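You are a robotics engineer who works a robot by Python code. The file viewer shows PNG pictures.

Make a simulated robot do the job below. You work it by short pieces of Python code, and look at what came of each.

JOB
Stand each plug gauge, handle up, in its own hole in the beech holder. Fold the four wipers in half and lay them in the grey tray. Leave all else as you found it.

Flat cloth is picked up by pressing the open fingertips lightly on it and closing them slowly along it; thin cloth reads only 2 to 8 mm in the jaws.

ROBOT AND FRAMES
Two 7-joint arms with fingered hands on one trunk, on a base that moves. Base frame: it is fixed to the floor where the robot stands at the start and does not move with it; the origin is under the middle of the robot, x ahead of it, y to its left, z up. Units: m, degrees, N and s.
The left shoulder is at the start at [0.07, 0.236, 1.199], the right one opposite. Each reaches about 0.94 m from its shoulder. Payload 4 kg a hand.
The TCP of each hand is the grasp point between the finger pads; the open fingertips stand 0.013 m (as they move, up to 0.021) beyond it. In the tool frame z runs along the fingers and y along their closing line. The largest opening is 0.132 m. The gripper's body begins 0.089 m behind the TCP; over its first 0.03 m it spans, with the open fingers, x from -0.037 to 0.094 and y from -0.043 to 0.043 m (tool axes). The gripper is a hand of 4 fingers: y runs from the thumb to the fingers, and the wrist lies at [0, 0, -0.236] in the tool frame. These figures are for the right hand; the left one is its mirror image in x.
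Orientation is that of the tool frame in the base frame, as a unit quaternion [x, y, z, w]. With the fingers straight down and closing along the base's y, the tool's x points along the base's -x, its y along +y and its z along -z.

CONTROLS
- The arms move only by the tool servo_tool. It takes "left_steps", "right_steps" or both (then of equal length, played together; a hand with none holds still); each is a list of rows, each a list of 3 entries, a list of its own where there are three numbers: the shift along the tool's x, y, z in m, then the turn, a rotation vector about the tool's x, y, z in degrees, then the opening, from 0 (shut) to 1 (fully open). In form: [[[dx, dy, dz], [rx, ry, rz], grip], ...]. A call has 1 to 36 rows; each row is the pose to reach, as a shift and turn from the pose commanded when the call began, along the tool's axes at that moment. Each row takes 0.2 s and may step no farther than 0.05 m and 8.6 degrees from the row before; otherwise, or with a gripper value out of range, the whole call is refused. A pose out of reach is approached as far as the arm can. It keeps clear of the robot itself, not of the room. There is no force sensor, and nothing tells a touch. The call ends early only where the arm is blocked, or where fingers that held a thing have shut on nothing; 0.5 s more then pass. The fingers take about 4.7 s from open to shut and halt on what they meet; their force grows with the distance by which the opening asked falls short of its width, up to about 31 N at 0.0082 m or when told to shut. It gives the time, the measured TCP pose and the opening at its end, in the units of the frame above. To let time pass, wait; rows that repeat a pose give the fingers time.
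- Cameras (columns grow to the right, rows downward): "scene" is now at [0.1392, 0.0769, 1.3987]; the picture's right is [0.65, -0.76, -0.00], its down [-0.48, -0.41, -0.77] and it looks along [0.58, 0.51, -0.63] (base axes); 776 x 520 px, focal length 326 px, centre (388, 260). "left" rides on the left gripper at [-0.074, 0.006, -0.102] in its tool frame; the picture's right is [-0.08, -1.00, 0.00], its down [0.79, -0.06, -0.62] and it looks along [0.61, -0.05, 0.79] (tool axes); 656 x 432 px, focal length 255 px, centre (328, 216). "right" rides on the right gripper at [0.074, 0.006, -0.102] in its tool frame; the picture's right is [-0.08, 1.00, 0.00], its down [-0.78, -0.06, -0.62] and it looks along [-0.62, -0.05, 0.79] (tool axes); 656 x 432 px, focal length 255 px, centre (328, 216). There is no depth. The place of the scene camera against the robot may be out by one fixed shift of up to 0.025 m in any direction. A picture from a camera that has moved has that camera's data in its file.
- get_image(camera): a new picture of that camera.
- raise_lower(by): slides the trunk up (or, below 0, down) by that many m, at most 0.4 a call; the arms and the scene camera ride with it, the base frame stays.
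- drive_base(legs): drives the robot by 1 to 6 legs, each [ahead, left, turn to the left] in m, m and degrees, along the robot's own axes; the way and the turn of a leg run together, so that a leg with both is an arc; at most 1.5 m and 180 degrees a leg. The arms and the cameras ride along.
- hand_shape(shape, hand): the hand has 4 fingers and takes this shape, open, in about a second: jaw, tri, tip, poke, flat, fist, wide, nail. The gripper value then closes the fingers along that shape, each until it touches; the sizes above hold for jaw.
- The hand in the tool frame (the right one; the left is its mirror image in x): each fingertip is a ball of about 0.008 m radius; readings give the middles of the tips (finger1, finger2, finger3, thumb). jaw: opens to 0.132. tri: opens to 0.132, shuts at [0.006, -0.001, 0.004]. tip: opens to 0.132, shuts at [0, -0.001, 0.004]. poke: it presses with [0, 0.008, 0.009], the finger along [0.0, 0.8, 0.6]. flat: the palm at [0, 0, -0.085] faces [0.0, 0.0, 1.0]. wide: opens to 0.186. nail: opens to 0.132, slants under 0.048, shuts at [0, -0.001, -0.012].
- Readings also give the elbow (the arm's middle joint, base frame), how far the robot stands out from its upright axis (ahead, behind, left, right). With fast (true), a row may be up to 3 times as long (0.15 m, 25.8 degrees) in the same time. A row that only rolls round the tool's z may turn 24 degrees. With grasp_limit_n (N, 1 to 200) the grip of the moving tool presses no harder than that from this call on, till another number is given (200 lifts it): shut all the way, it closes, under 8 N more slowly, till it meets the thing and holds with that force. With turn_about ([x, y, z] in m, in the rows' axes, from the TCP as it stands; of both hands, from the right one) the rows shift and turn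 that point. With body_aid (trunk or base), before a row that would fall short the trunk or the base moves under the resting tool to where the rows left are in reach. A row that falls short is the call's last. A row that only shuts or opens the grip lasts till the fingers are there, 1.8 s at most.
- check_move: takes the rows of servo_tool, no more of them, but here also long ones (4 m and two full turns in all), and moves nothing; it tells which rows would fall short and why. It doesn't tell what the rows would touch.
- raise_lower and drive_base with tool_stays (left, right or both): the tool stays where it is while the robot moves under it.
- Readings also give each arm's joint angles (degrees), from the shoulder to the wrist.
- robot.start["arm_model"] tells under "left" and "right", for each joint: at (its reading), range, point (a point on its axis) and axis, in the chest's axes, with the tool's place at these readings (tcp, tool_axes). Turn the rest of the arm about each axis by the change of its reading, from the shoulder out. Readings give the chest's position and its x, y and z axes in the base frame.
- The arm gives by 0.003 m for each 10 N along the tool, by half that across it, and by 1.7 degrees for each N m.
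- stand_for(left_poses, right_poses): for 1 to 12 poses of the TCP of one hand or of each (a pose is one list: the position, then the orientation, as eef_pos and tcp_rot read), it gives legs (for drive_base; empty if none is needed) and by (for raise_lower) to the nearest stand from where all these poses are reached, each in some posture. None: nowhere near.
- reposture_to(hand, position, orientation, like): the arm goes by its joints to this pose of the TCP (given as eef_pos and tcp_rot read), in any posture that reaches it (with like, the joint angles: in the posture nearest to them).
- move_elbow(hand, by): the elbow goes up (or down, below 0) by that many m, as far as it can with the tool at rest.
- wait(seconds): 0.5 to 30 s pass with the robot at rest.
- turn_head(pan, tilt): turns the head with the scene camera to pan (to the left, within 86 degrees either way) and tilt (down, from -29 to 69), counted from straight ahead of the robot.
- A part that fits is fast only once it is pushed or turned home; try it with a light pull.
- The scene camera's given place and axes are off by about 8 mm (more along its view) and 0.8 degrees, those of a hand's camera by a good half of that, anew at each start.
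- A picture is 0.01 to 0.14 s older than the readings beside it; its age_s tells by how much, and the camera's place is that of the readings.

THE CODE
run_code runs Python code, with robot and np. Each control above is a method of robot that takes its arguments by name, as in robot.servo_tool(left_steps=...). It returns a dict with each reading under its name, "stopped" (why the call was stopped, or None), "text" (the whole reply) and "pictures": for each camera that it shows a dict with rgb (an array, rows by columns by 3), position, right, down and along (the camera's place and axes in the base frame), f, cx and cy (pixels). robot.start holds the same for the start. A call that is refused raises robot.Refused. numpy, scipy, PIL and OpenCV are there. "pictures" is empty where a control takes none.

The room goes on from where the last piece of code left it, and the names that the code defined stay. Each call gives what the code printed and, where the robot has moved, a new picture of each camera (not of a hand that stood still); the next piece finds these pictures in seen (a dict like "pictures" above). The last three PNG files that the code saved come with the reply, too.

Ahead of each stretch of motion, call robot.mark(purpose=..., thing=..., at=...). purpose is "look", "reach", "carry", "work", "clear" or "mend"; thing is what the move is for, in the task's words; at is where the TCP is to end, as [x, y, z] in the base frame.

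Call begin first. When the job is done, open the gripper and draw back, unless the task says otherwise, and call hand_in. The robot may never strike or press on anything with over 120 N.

Request:
begin()

```text
The code runs in /workdir/runs/start0.
time: 0.0
left_eef_pos: [0.3575, 0.5531, 1.0282]
left_tcp_rot: [-0.003, 1.0, 0.003, 0.001]
left_finger_gap: 0.1318
left_shape: jaw
left_fingertips: [[-0.0224, 0.0746, 0.0048], [0.0, 0.0742, 0.0047], [0.0226, 0.0736, 0.0047], [0.0005, -0.0766, 0.0034]]
left_joint angles: [4.1, 137.6, -24.5, 113.4, -52.6, 35.7, -156.2]
left_elbow: [0.081, 0.4789, 1.4489]
right_eef_pos: [0.4802, 0.0696, 1.1034]
right_tcp_rot: [0.002, 1.0, 0.002, -0.003]
right_finger_gap: 0.1318
right_shape: jaw
right_fingertips: [[0.0233, 0.0741, 0.0049], [0.0006, 0.0745, 0.0048], [-0.0234, 0.0742, 0.0055], [-0.0011, -0.0752, 0.0038]]
right_joint angles: [134.8, -2.1, -110.6, 86.0, -70.6, 46.5, 88.1]
right_elbow: [0.3229, -0.1938, 1.436]
trunk travel left (down, up): [-0.679, 0.261]
robot x, y, heading: [-0.004, 0.0032, 0.0]
stands out: [0.53, 0.29, 0.63, 0.3]
chest position: [0.0032, 0.0027, 1.1994]
chest axes: [[1.0, -0.0001, -0.0027], [0.0001, 1.0, -0.0021], [0.0027, 0.0021, 1.0]]
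head pan, tilt: [40.9, 39.2]
at 0 s; pictures: scene, right, left
```

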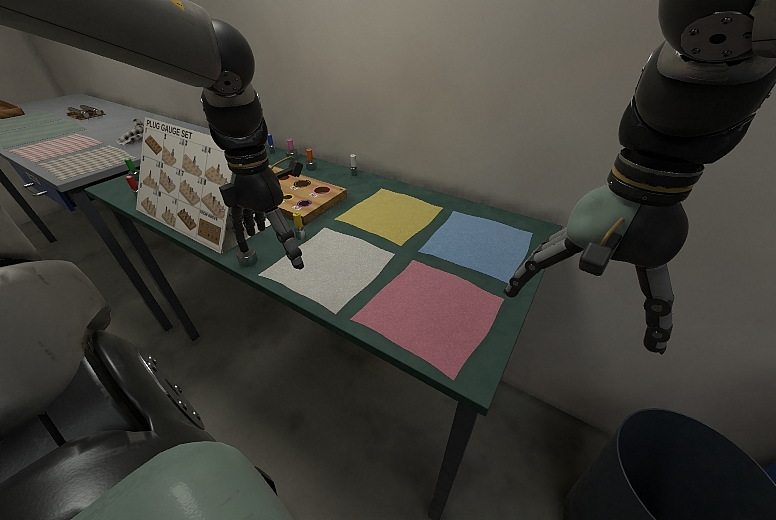

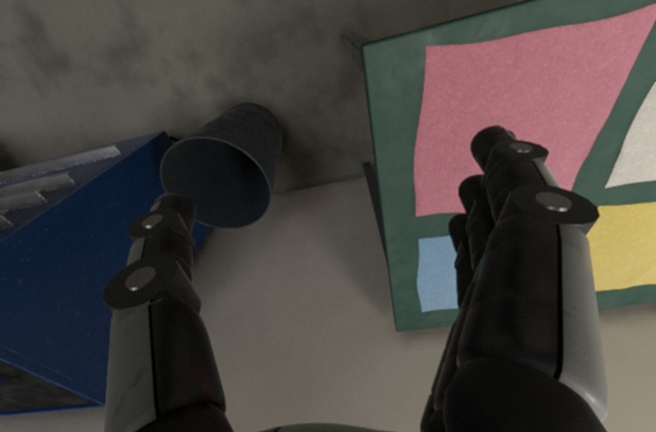

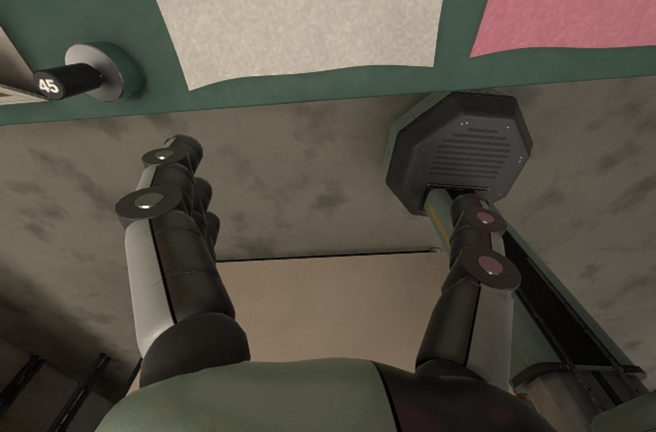

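```python
import numpy as np, cv2, json
from PIL import Image
print(robot.start.keys())
print(robot.start['text'] if 'text' in robot.start else '')
print(json.dumps(robot.start['arm_model'],default=str))
p=robot.start['pictures']
for k,v in p.items():
    print(k,{a:b for a,b in v.items() if a!='rgb'})
im=Image.fromarray(p['scene']['rgb'])
im.crop((80,90,400,300)).resize((1280,840),Image.LANCZOS).save('a.png')
print([m for m in dir(robot) if not m.startswith('_')])
```

```text
dict_keys(['stopped', 'text', 'time', 'left_eef_pos', 'left_tcp_rot', 'left_finger_gap', 'left_shape', 'left_fingertips', 'left_joint angles', 'left_elbow', 'right_eef_pos', 'right_tcp_rot', 'right_finger_gap', 'right_shape', 'right_fingertips', 'right_joint angles', 'right_elbow', 'trunk travel left (down, up)', 'robot x, y, heading', 'stands out', 'chest position', 'chest axes', 'head pan, tilt', 'pictures', 'arm_model'])
time: 0.0
left_eef_pos: [0.3575, 0.5531, 1.0282]
left_tcp_rot: [-0.003, 1.0, 0.003, 0.001]
left_finger_gap: 0.1318
left_shape: jaw
left_fingertips: [[-0.0224, 0.0746, 0.0048], [0.0, 0.0742, 0.0047], [0.0226, 0.0736, 0.0047], [0.0005, -0.0766, 0.0034]]
left_joint angles: [4.1, 137.6, -24.5, 113.4, -52.6, 35.7, -156.2]
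left_elbow: [0.081, 0.4789, 1.4489]
right_eef_pos: [0.4802, 0.0696, 1.1034]
right_tcp_rot: [0.002, 1.0, 0.002, -0.003]
right_finger_gap: 0.1318
right_shape: jaw
right_fingertips: [[0.0233, 0.0741, 0.0049], [0.0006, 0.0745, 0.0048], [-0.0234, 0.0742, 0.0055], [-0.0011, -0.0752, 0.0038]]
right_joint angles: [134.8, -2.1, -110.6, 86.0, -70.6, 46.5, 88.1]
right_elbow: [0.3229, -0.1938, 1.436]
trunk travel left (down, up): [-0.679, 0.261]
robot x, y, heading: [-0.004, 0.0032, 0.0]
stands out: [0.53, 0.29, 0.63, 0.3]
chest position: [0.0032, 0.0027, 1.1994]
chest axes: [[1.0, -0.0001, -0.0027], [0.0001, 1.0, -0.0021], [0.0027, 0.0021, 1.0]]
head pan, tilt: [40.9, 39.2]
{"left": {"at": [4.1, 137.61, -24.55, 113.4, -52.57, 35.73, -156.17], "range": [[-66.0, 170.0], [-23.0, 147.0], [-147.0, 147.0], [2.0, 144.0], [-84.0, 84.0], [-115.0, 115.0], [-172.0, 172.0]], "point": [[0.0668, 0.1597, 0.0008], [0.0668, 0.233, 0.001], [0.0611, 0.3031, 0.0779], [0.0769, 0.4762, 0.2507], [0.3316, 0.5036, 0.1329], [0.3503, 0.5463, 0.0698], [0.3507, 0.5468, 0.0148]], "axis": [[0.0, -1.0, -0.0021], [0.9972, -0.0002, 0.0742], [0.0548, -0.6726, -0.738], [-0.3687, 0.6732, -0.6409], [-0.3182, -0.7393, -0.5935], [-0.9177, 0.3974, -0.003], [-0.0075, -0.0096, 0.9999]], "slides": [false, false, false, false, false, false, false], "tcp": [0.352, 0.5486, -0.1666], "tool_axes": [[-0.9999, -0.0072, -0.0075], [-0.0073, 0.9999, 0.0095], [0.0075, 0.0096, -0.9999]]}, "right": {"at": [134.84, -2.05, -110.62, 85.98, -70.64, 46.47, 88.06], "range": [[-66.0, 170.0], [-23.0, 147.0], [-147.0, 147.0], [2.0, 144.0], [-84.0, 84.0], [-115.0, 115.0], [-172.0, 172.0]], "point": [[0.0668, -0.1648, 0.0001], [0.0668, -0.238, 0.0], [0.1405, -0.2345, 0.0736], [0.3194, -0.1967, 0.2369], [0.4178, 0.0645, 0.1978], [0.4746, 0.0629, 0.1437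], [0.4746, 0.0634, 0.0887]], "axis": [[0.0, -1.0, -0.0021], [0.707, 0.0015, -0.7072], [0.7068, 0.0344, 0.7066], [-0.6706, 0.3506, 0.6537], [0.6892, -0.0313, 0.7239], [0.0364, 0.9993, 0.0085], [-0.0013, 0.0086, -1.0]], "slides": [false, false, false, false, false, false, false], "tcp": [0.4743, 0.0649, -0.0927], "tool_axes": [[-1.0, 0.0026, 0.0013], [0.0026, 1.0, 0.0085], [-0.0013, 0.0086, -1.0]]}}
scene {'position': array([0.1392, 0.0769, 1.3987]), 'right': array([ 6.543e-01, -7.562e-01, -1.000e-04]), 'down': array([-0.4797, -0.415 , -0.7731]), 'along': array([ 0.5846,  0.5059, -0.6343]), 'f': 325.9, 'cx': 388.0, 'cy': 260.0, 'age_s': 0.021}
right {'position': array([0.4064, 0.0763, 1.205 ]), 'right': array([0.08  , 0.9968, 0.0031]), 'down': array([ 0.7896, -0.0653,  0.6101]), 'along': array([ 0.6084, -0.0463, -0.7924]), 'f': 254.9, 'cx': 328.0, 'cy': 216.0, 'age_s': 0.025}
left {'position': array([0.4317, 0.5581, 1.1298]), 'right': array([ 0.0848, -0.9964, -0.005 ]), 'down': array([-0.7848, -0.0699,  0.6158]), 'along': array([-0.614 , -0.0483, -0.7879]), 'f': 254.9, 'cx': 328.0, 'cy': 216.0, 'age_s': 0.045}
['Refused', 'start']
at 0 s; pictures: a.png
```

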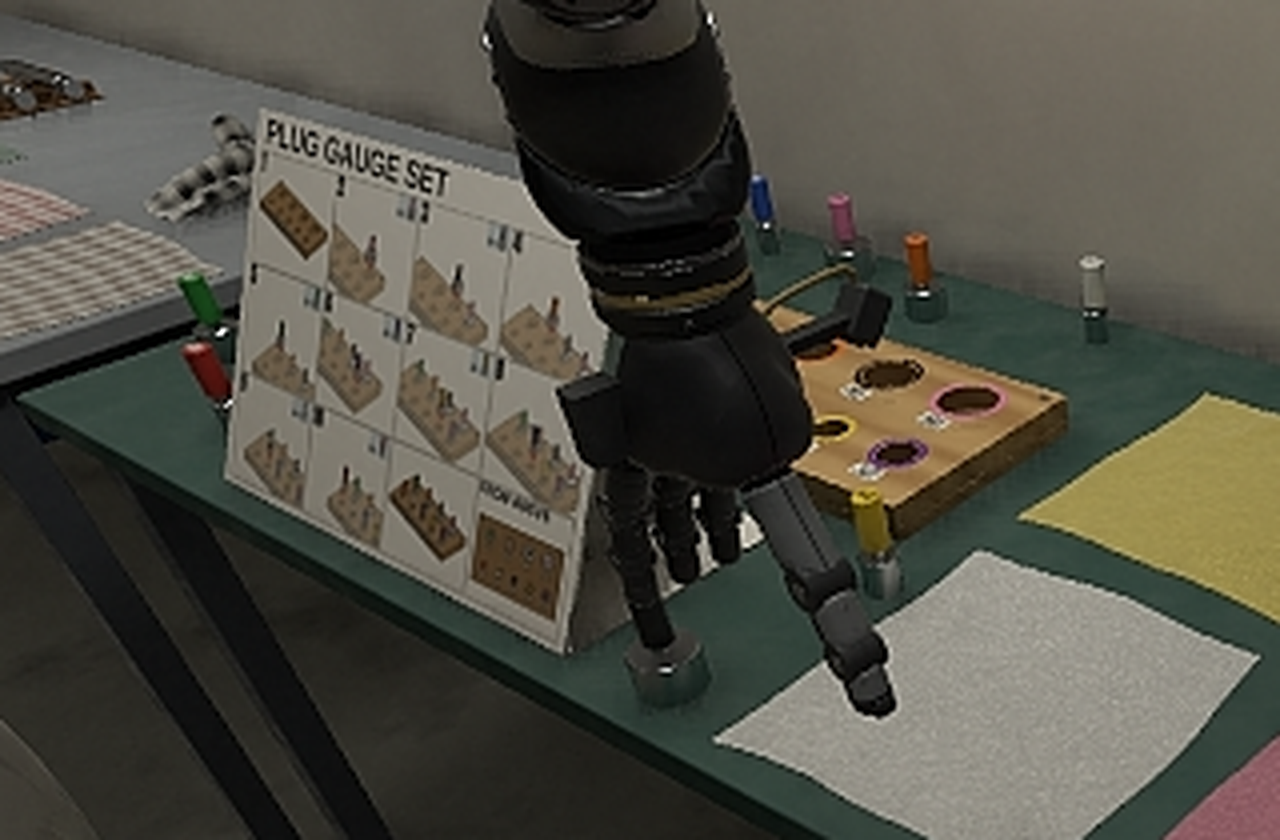

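```python
from scipy.spatial.transform import Rotation as R
def ray(c,u,v):
    d=c['along']+c['right']*(u-c['cx'])/c['f']+c['down']*(v-c['cy'])/c['f']
    return d/np.linalg.norm(d)
def onz(c,u,v,z):
    d=ray(c,u,v); p=np.array(c['position']); return p+d*(z-p[2])/d[2]
def proj(c,P):
    d=np.asarray(P,float)-c['position']
    z=d@c['along']
    return np.stack([c['cx']+c['f']*(d@c['right'])/z, c['cy']+c['f']*(d@c['down'])/z],-1)
def tri(obs):
    A=np.zeros((3,3));b=np.zeros(3)
    for c,u,v in obs:
        d=ray(c,u,v);M=np.eye(3)-np.outer(d,d);A+=M;b+=M@c['position']
    P=np.linalg.solve(A,b)
    return P,[np.round(proj(c,P)-[u,v],1) for c,u,v in obs]
def crop(c,box,name,s=4,grid=0):
    im=Image.fromarray(c['rgb']).crop(box)
    im=im.resize((int(im.width*s),int(im.height*s)),Image.BICUBIC)
    a=np.array(im)
    if grid:
        for u in range((box[0]//grid+1)*grid,box[2],grid):
            x=int((u+.5-box[0])*s); cv2.line(a,(x,0),(x,8),(255,255,0),1); cv2.putText(a,str(u),(x-12,22),0,0.4,(255,255,0),1)
        for v in range((box[1]//grid+1)*grid,box[3],grid):
            y=int((v+.5-box[1])*s); cv2.line(a,(0,y),(8,y),(255,255,0),1); cv2.putText(a,str(v),(10,y+4),0,0.4,(255,255,0),1)
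    Image.fromarray(a).save(name)
np.set_printoptions(precision=4,suppress=True,linewidth=150)
P0=robot.start['pictures']
# pink corners
print(tri([(P0['scene'],455,380),(P0['right'],426,46)]))
print(tri([(P0['scene'],504,298),(P0['right'],414,215)]))
print(tri([(P0['scene'],350,319),(P0['left'],471,56)]))
print(tri([(P0['scene'],259,275),(P0['left'],189,90)]))
print(tri([(P0['scene'],335,314),(P0['left'],435,67)]))
robot.mark(purpose='look',thing='grey tray',at=[0.3575, 0.5531, 1.0282])
r=robot.turn_head(pan=-25,tilt=30)
print(r['text'])
S1=r['pictures'].get('scene') or robot.get_image(camera='scene')['pictures']['scene']
Image.fromarray(S1['rgb']).save('a.png')
r=robot.turn_head(pan=72,tilt=30)
S2=r['pictures'].get('scene') or robot.get_image(camera='scene')['pictures']['scene']
```

```text
(array([0.437 , 0.1811, 0.8911]), [array([1.9, 2.5]), array([4.9, 0.8])])
(array([0.6616, 0.1995, 0.8936]), [array([2.1, 4.2]), array([5.5, 3.3])])
(array([0.4204, 0.4318, 0.8722]), [array([-2.5,  1. ]), array([ 5.9, -6.3])])
(array([0.3709, 0.6761, 0.8877]), [array([0.2, 0. ]), array([-0.3,  0.4])])
(array([0.4087, 0.4622, 0.8765]), [array([-1.8,  0.6]), array([ 3.7, -4.2])])
time: 1.8
left_eef_pos: [0.3571, 0.5529, 1.028]
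left_tcp_rot: [-0.003, 1.0, 0.002, 0.001]
left_finger_gap: 0.1318
left_shape: jaw
left_fingertips: [[-0.0224, 0.0746, 0.0048], [0.0, 0.0742, 0.0047], [0.0226, 0.0736, 0.0047], [0.0005, -0.0766, 0.0034]]
left_joint angles: [4.1, 137.6, -24.6, 113.4, -52.6, 35.8, -156.2]
left_elbow: [0.081, 0.4789, 1.4489]
right_eef_pos: [0.48, 0.0695, 1.1036]
right_tcp_rot: [0.002, 1.0, 0.002, -0.003]
right_finger_gap: 0.1318
right_shape: jaw
right_fingertips: [[0.0233, 0.0741, 0.0049], [0.0006, 0.0745, 0.0048], [-0.0234, 0.0742, 0.0055], [-0.0011, -0.0752, 0.0038]]
right_joint angles: [134.9, -2.1, -110.7, 85.9, -70.7, 46.6, 88.0]
right_elbow: [0.3231, -0.193, 1.4358]
trunk travel left (down, up): [-0.679, 0.261]
robot x, y, heading: [-0.004, 0.0032, 0.0]
stands out: [0.53, 0.29, 0.63, 0.3]
chest position: [0.0032, 0.0026, 1.1994]
chest axes: [[1.0, -0.0001, -0.0027], [0.0001, 1.0, -0.0021], [0.0027, 0.0021, 1.0]]
head pan, tilt: [-25.0, 29.9]
at 4 s; pictures: scene, a.png
```

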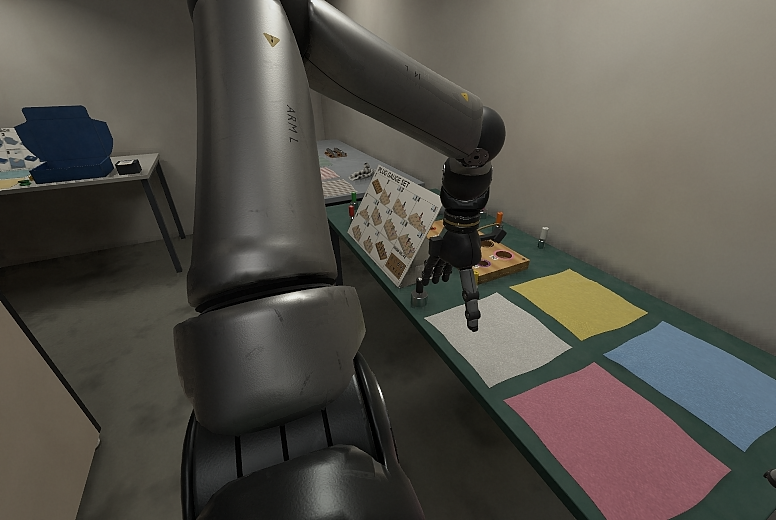

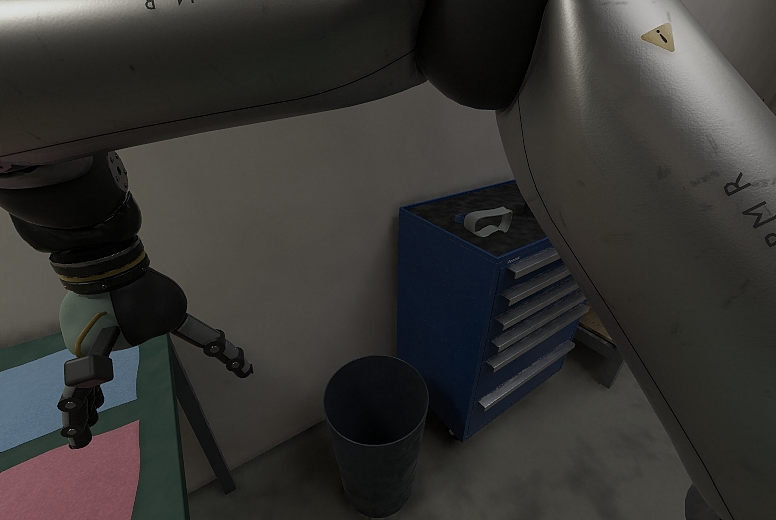

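```python
crop(S2,(300,120,570,320),'a.png',s=5,grid=20)
crop(S2,(0,80,200,280),'b.png',s=5,grid=20)
crop(P0['scene'],(0,80,200,240),'c.png',s=6,grid=20)
print({a:b for a,b in S2.items() if a!='rgb'})
for u,v in [(486,414),(565,224),(85,190)]:
    print(onz(P0['scene'],u,v,0.885))
```

```text
{'position': array([0.0912, 0.1183, 1.4176]), 'right': array([ 0.9512, -0.3087, -0.0019]), 'down': array([-0.1563, -0.4764, -0.8652]), 'along': array([ 0.2662,  0.8232, -0.5014]), 'f': 325.9, 'cx': 388.0, 'cy': 260.0, 'age_s': 0.031}
[0.4242 0.1192 0.885 ]
[1.0684 0.2089 0.885 ]
[0.2262 1.5013 0.885 ]
at 4 s; pictures: a.png, b.png, c.png
```

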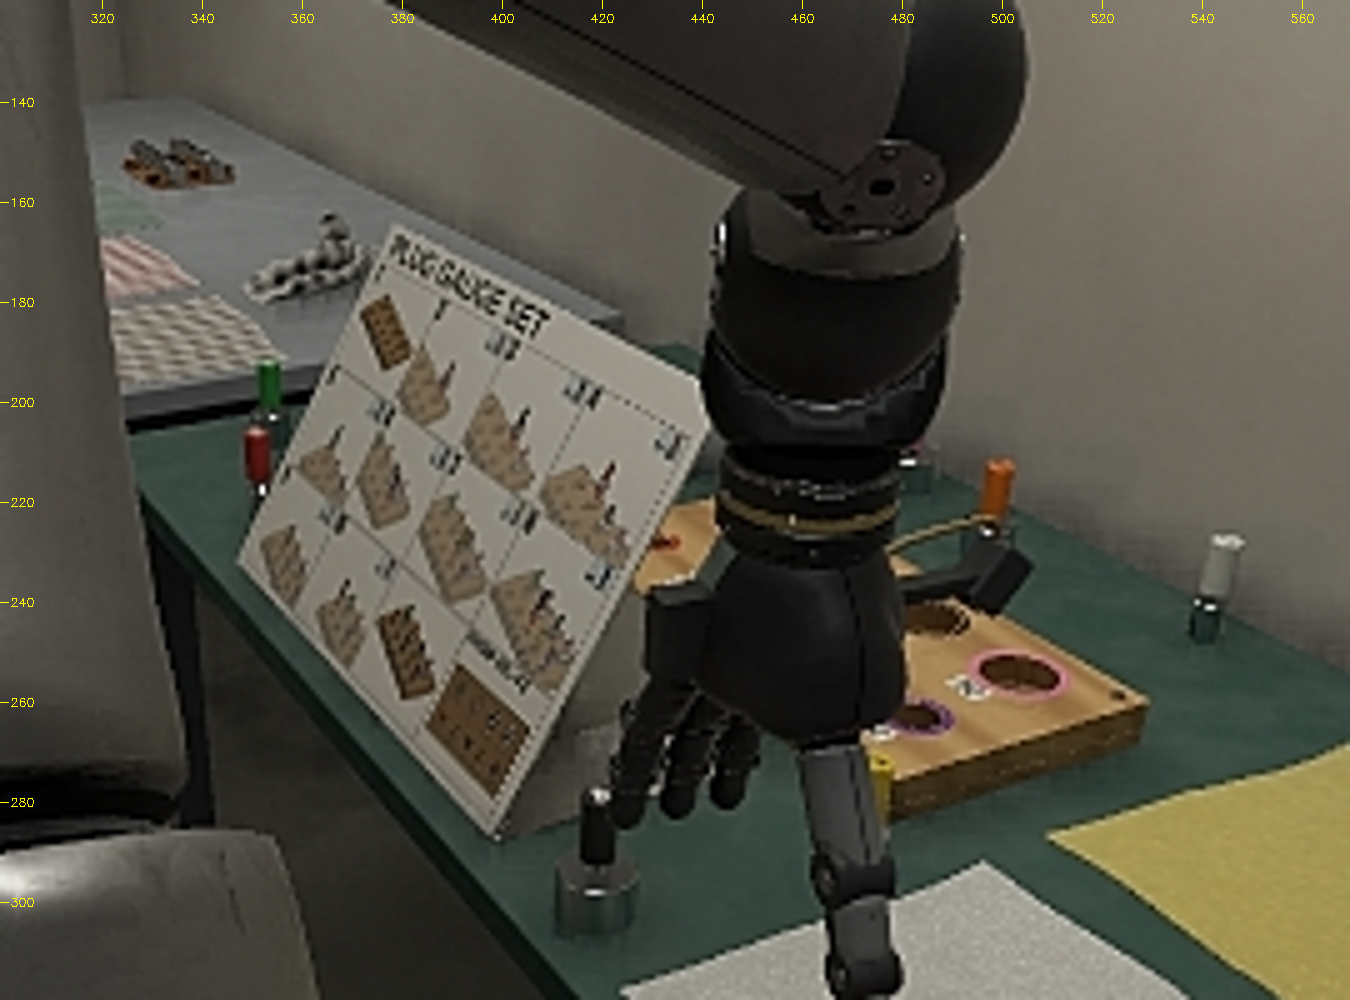

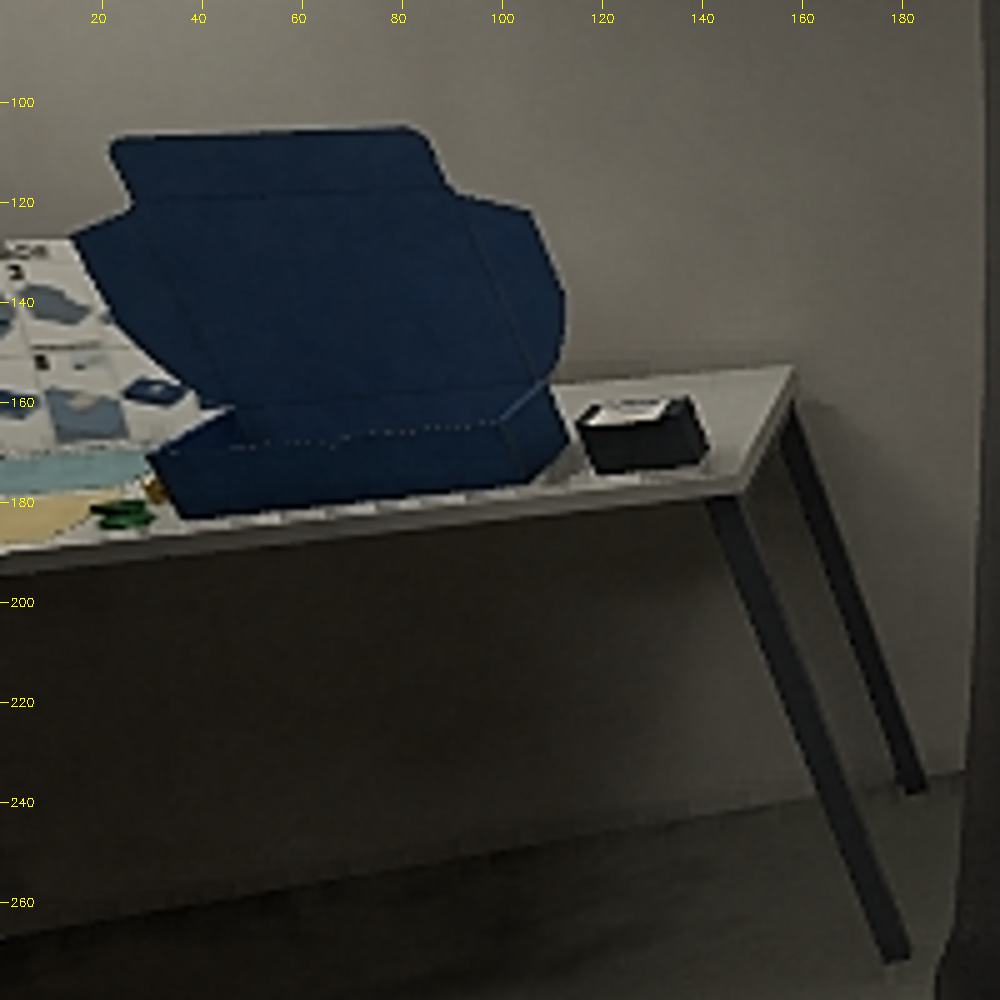

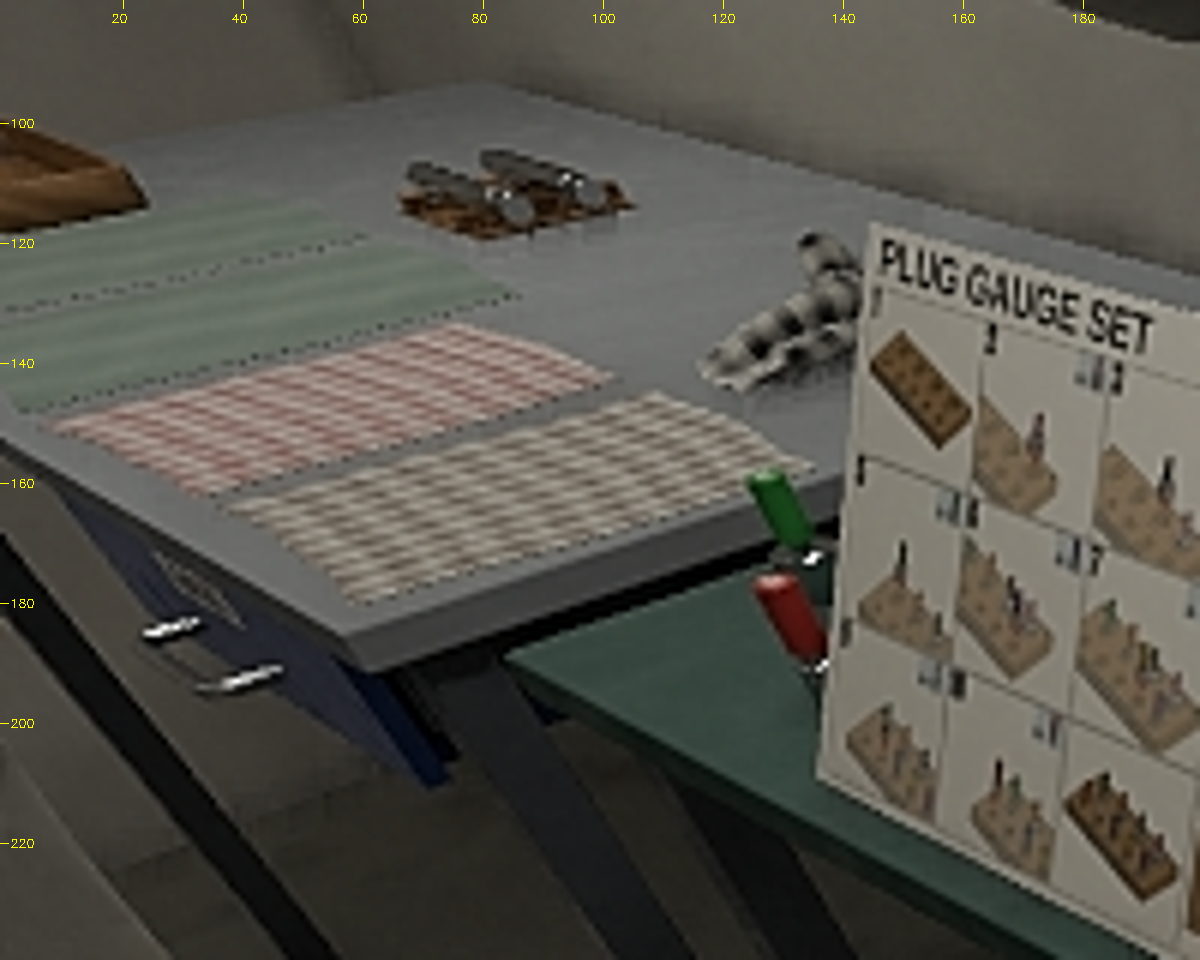

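```python
print(onz(S2,100,440,0.0),onz(S2,180,272,0),onz(S2,186,238,0))
r=robot.turn_head(pan=86,tilt=25)
S3=r['pictures'].get('scene') or robot.get_image(camera='scene')['pictures']['scene']
Image.fromarray(S3['rgb']).resize((1164,780),Image.BICUBIC).save('a.png')
r=robot.turn_head(pan=-86,tilt=25)
S4=r['pictures'].get('scene') or robot.get_image(camera='scene')['pictures']['scene']
```

```text
[-0.8669  1.3261  0.    ] [-0.8324  2.7899  0.    ] [-0.9125  3.4767 -0.    ]
at 8 s; pictures: scene, a.png
```

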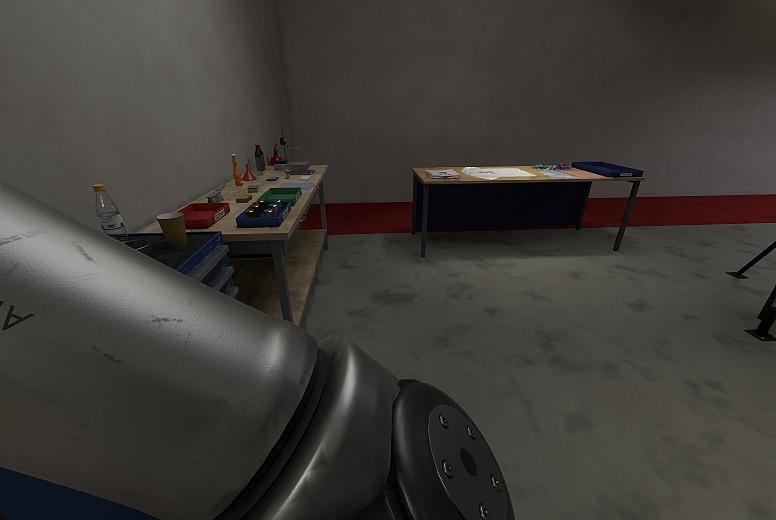

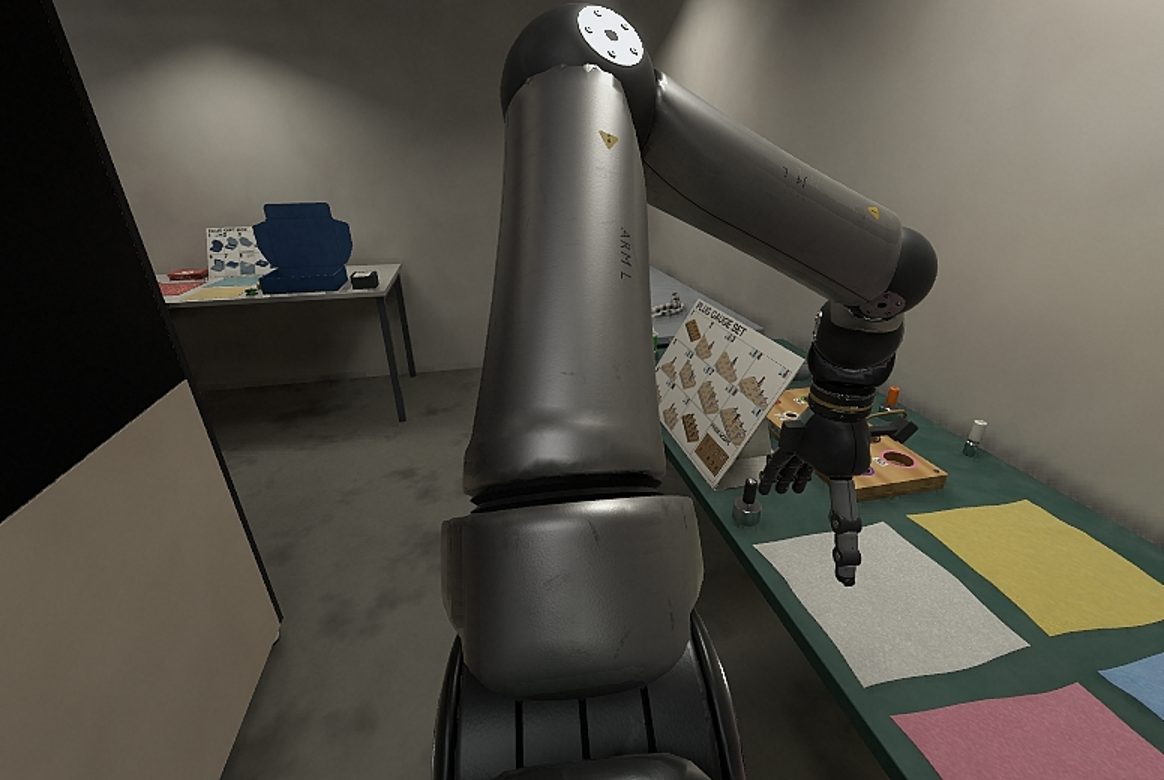

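```python
c=P0['scene']
zt=0.885
for n,(u,v) in dict(cardBL=(136,209),cardBR=(221.5,253),g45=(246.5,262),yel=(300.5,237),white=(354,174),orange=(311.5,168),pink=(293,158),blue=(272,152),hold1=(303,225),hold2=(347,196),tabFR=(565,224),tabNR=(486,408),tabNL=(85,189)).items():
    print(n,onz(c,u,v,zt))
# card top-left: lies in vertical plane through cardBL along table normal
BL=onz(c,136,209,zt);BR=onz(c,221.5,253,zt)
e=(BL-BR)/np.linalg.norm(BL-BR)
for cc,u,v in [(c,145,117),(S2,378.5,164.5)]:
    d=ray(cc,u,v);t=((BL-cc['position'])@e)/(d@e);print(cc['position']+t*d)
crop(S3,(420,180,680,350),'a.png',s=5,grid=20)
crop(S4,(150,120,420,260),'b.png',s=5,grid=20)
crop(S4,(400,130,680,260),'c.png',s=5,grid=20)
for u,v in [(186,428),(148,519)]: print(onz(S3,u,v,0))
cl=P0['left']
for u,v in [(218,261),(440,251)]: print(onz(cl,u,v,0))
```

```text
cardBL [0.2931 1.2335 0.885 ]
cardBR [0.356  0.8264 0.885 ]
g45 [0.3784 0.7455 0.885 ]
yel [0.5316 0.7311 0.885 ]
white [0.9068 0.9058 0.885 ]
orange [0.8386 1.0654 0.885 ]
pink [0.8515 1.1981 0.885 ]
blue [0.8331 1.3169 0.885 ]
hold1 [0.573  0.7737 0.885 ]
hold2 [0.7743 0.8036 0.885 ]
tabFR [1.0684 0.2089 0.885 ]
tabNR [0.433  0.1238 0.885 ]
tabNL [0.2283 1.51   0.885 ]
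[0.4282 1.2544 1.1212]
[0.4233 1.2536 1.1281]
[-0.854   1.2978  0.    ]
[-0.8083  0.9017 -0.    ]
[-0.8852  1.1745  0.    ]
[-0.6644 -0.2357  0.    ]
at 8 s; pictures: a.png, b.png, c.png
```

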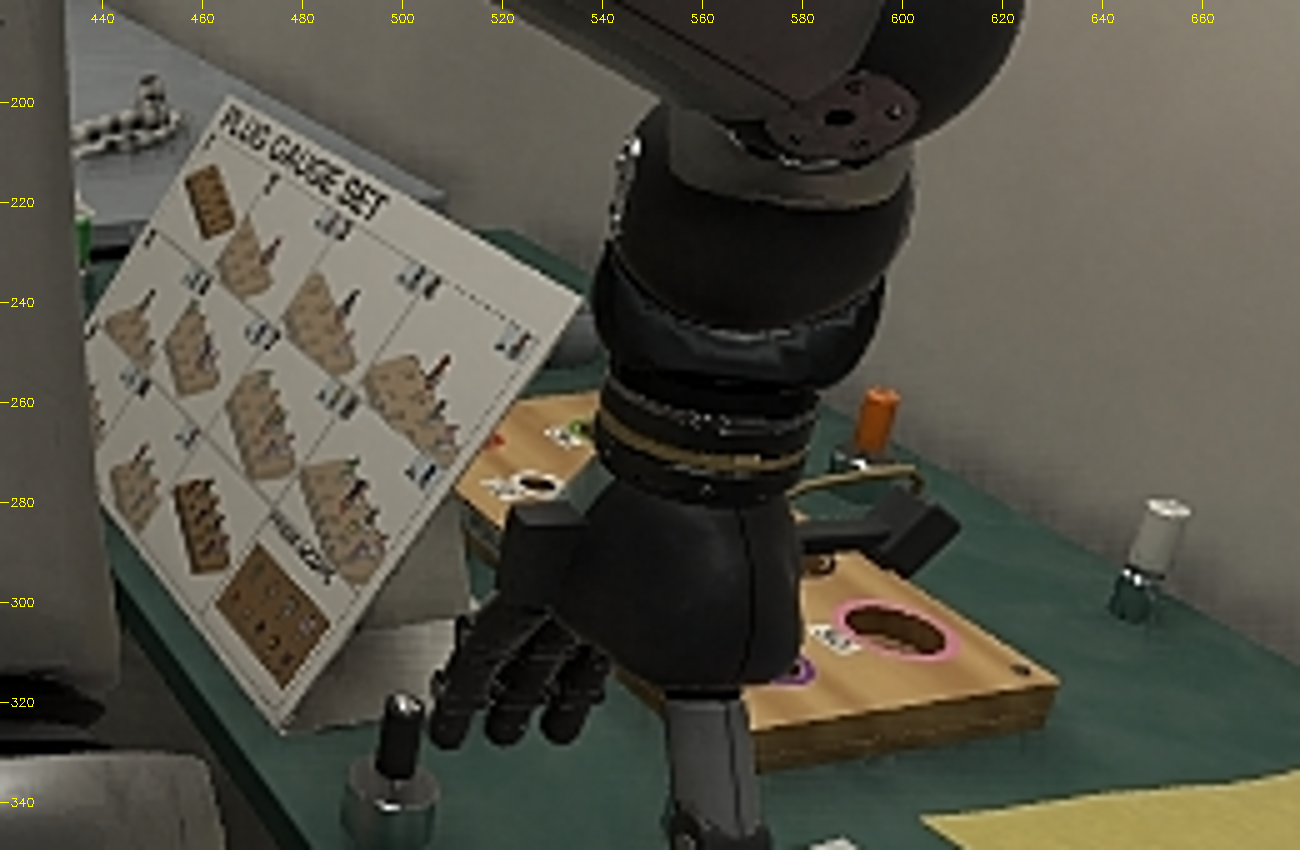

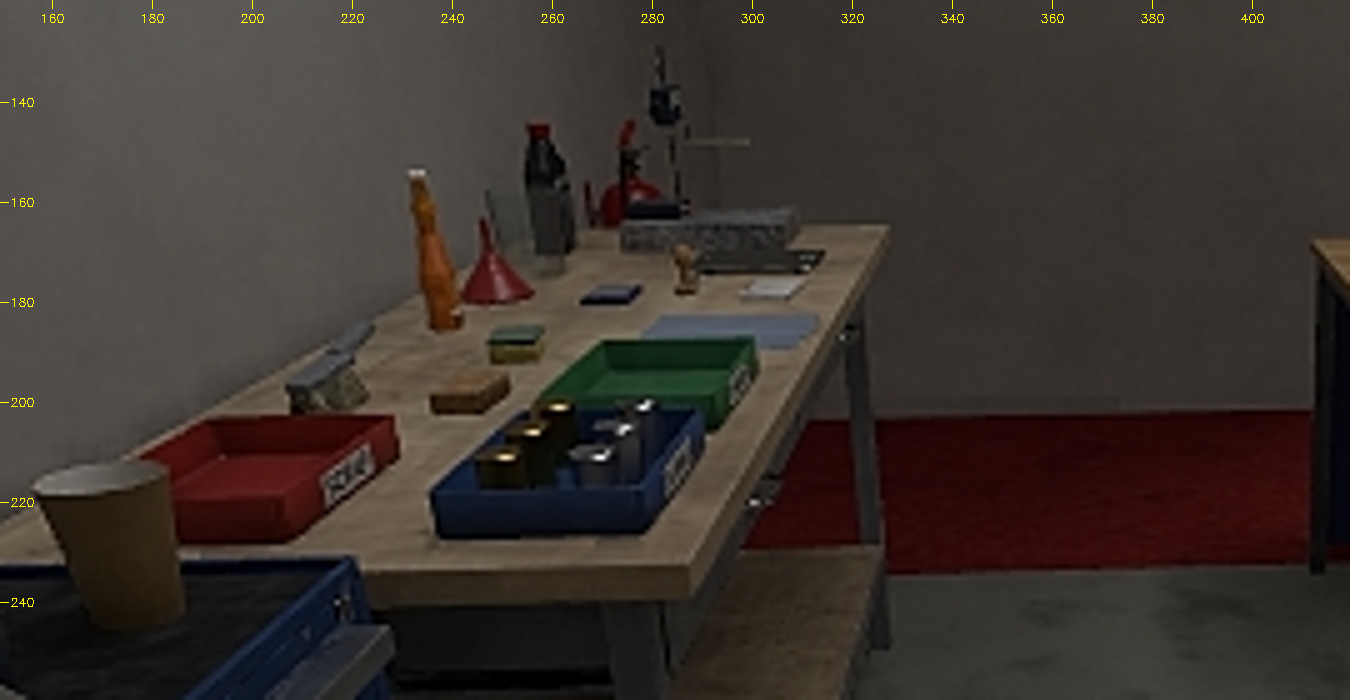

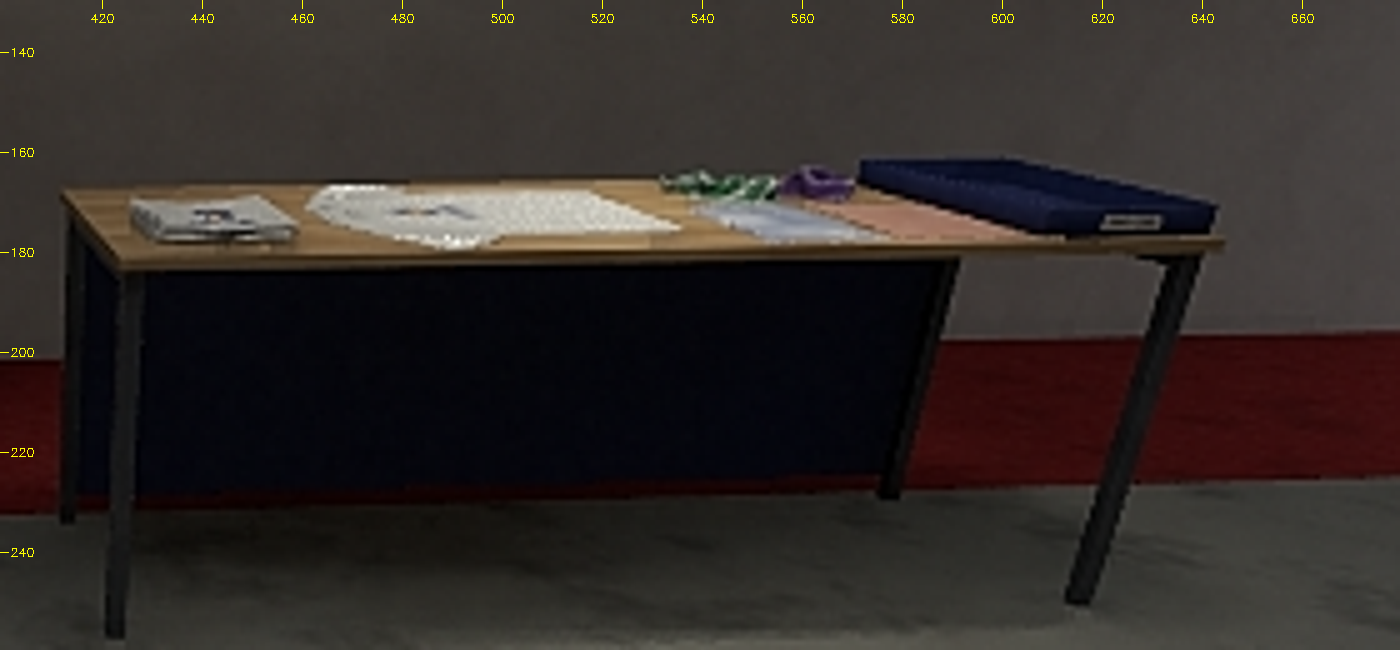

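```python
robot.mark(purpose='reach',thing='plug gauges',at=[0.22,1.45,1.27])
r=robot.turn_head(pan=5,tilt=48)
r=robot.raise_lower(by=0.24)
print(r['stopped'],r['left_eef_pos'],r['right_eef_pos'])
S5=robot.get_image(camera='scene')['pictures']['scene']
R5=robot.get_image(camera='right')['pictures']['right']
L5=robot.get_image(camera='left')['pictures']['left']
Image.fromarray(S5['rgb']).save('a.png')
r=robot.drive_base(legs=[[0.02,0.80,8.3]])
print(r['text'])
```

```text
None [0.3584, 0.5532, 1.2672] [0.4812, 0.0702, 1.3428]
time: 18.8
left_eef_pos: [0.2263, 1.4065, 1.2686]
left_tcp_rot: [-0.08, 0.997, 0.003, 0.001]
left_finger_gap: 0.1318
left_shape: jaw
left_fingertips: [[-0.0224, 0.0746, 0.0048], [0.0, 0.0742, 0.0047], [0.0226, 0.0736, 0.0047], [0.0005, -0.0766, 0.0034]]
left_joint angles: [4.2, 137.6, -24.4, 113.5, -52.7, 35.8, -156.1]
left_elbow: [-0.0368, 1.293, 1.6881]
right_eef_pos: [0.4215, 0.9477, 1.3438]
right_tcp_rot: [-0.075, 0.997, 0.002, -0.004]
right_finger_gap: 0.1318
right_shape: jaw
right_fingertips: [[0.0233, 0.0741, 0.0049], [0.0006, 0.0745, 0.0048], [-0.0234, 0.0742, 0.0055], [-0.0011, -0.0752, 0.0038]]
right_joint angles: [135.0, -2.0, -110.7, 86.0, -70.7, 46.6, 88.0]
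right_elbow: [0.306, 0.6648, 1.676]
trunk travel left (down, up): [-0.918, 0.022]
robot x, y, heading: [-0.0436, 0.8076, 8.5]
stands out: [0.53, 0.29, 0.63, 0.3]
chest position: [-0.0392, 0.8091, 1.4387]
chest axes: [[0.9882, 0.153, -0.0026], [-0.153, 0.9882, -0.0012], [0.0024, 0.0016, 1.0]]
head pan, tilt: [5.1, 48.0]
at 19 s; pictures: scene, right, left, a.png
```

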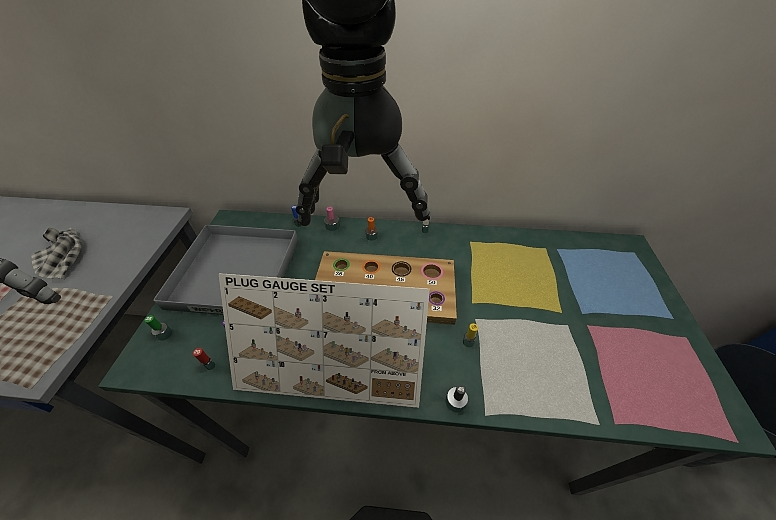

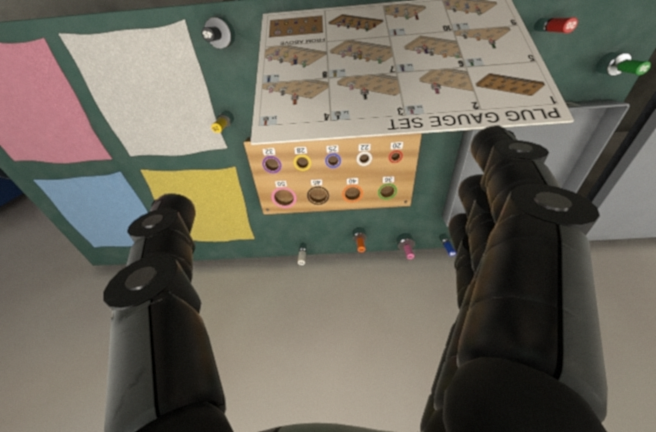

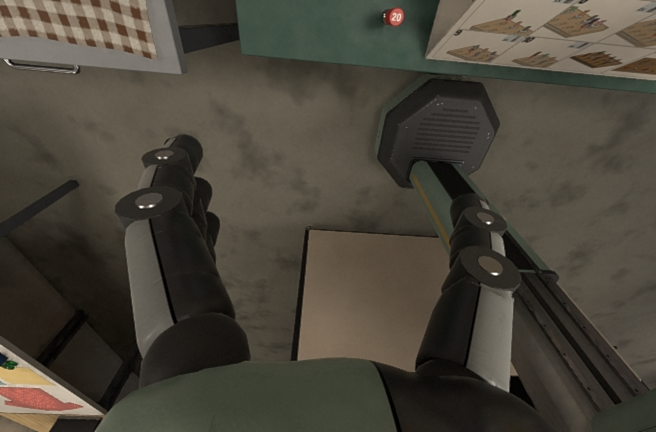

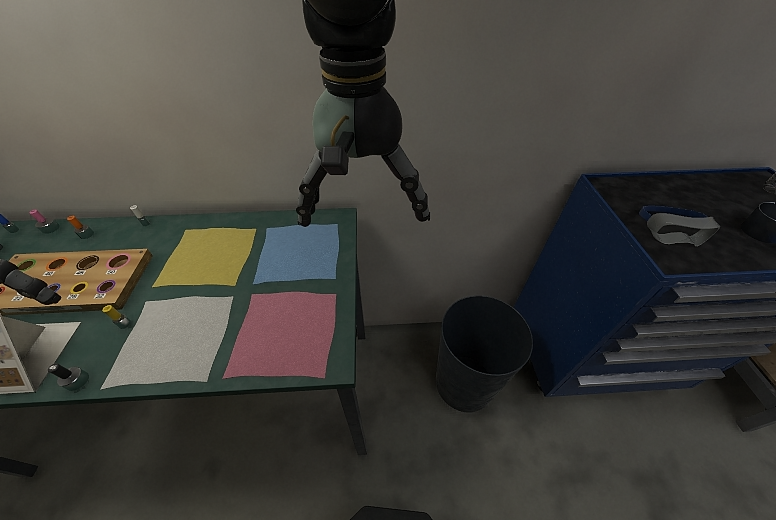

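```python
S6=seen['scene'];R6=seen['right'];L6=seen['left']
crop(S6,(210,265,440,415),'a.png',s=6,grid=20)
crop(S6,(280,190,500,350),'b.png',s=6,grid=20)
crop(R6,(195,100,475,280),'c.png',s=5,grid=20)
```

```text
at 19 s; pictures: a.png, b.png, c.png
```

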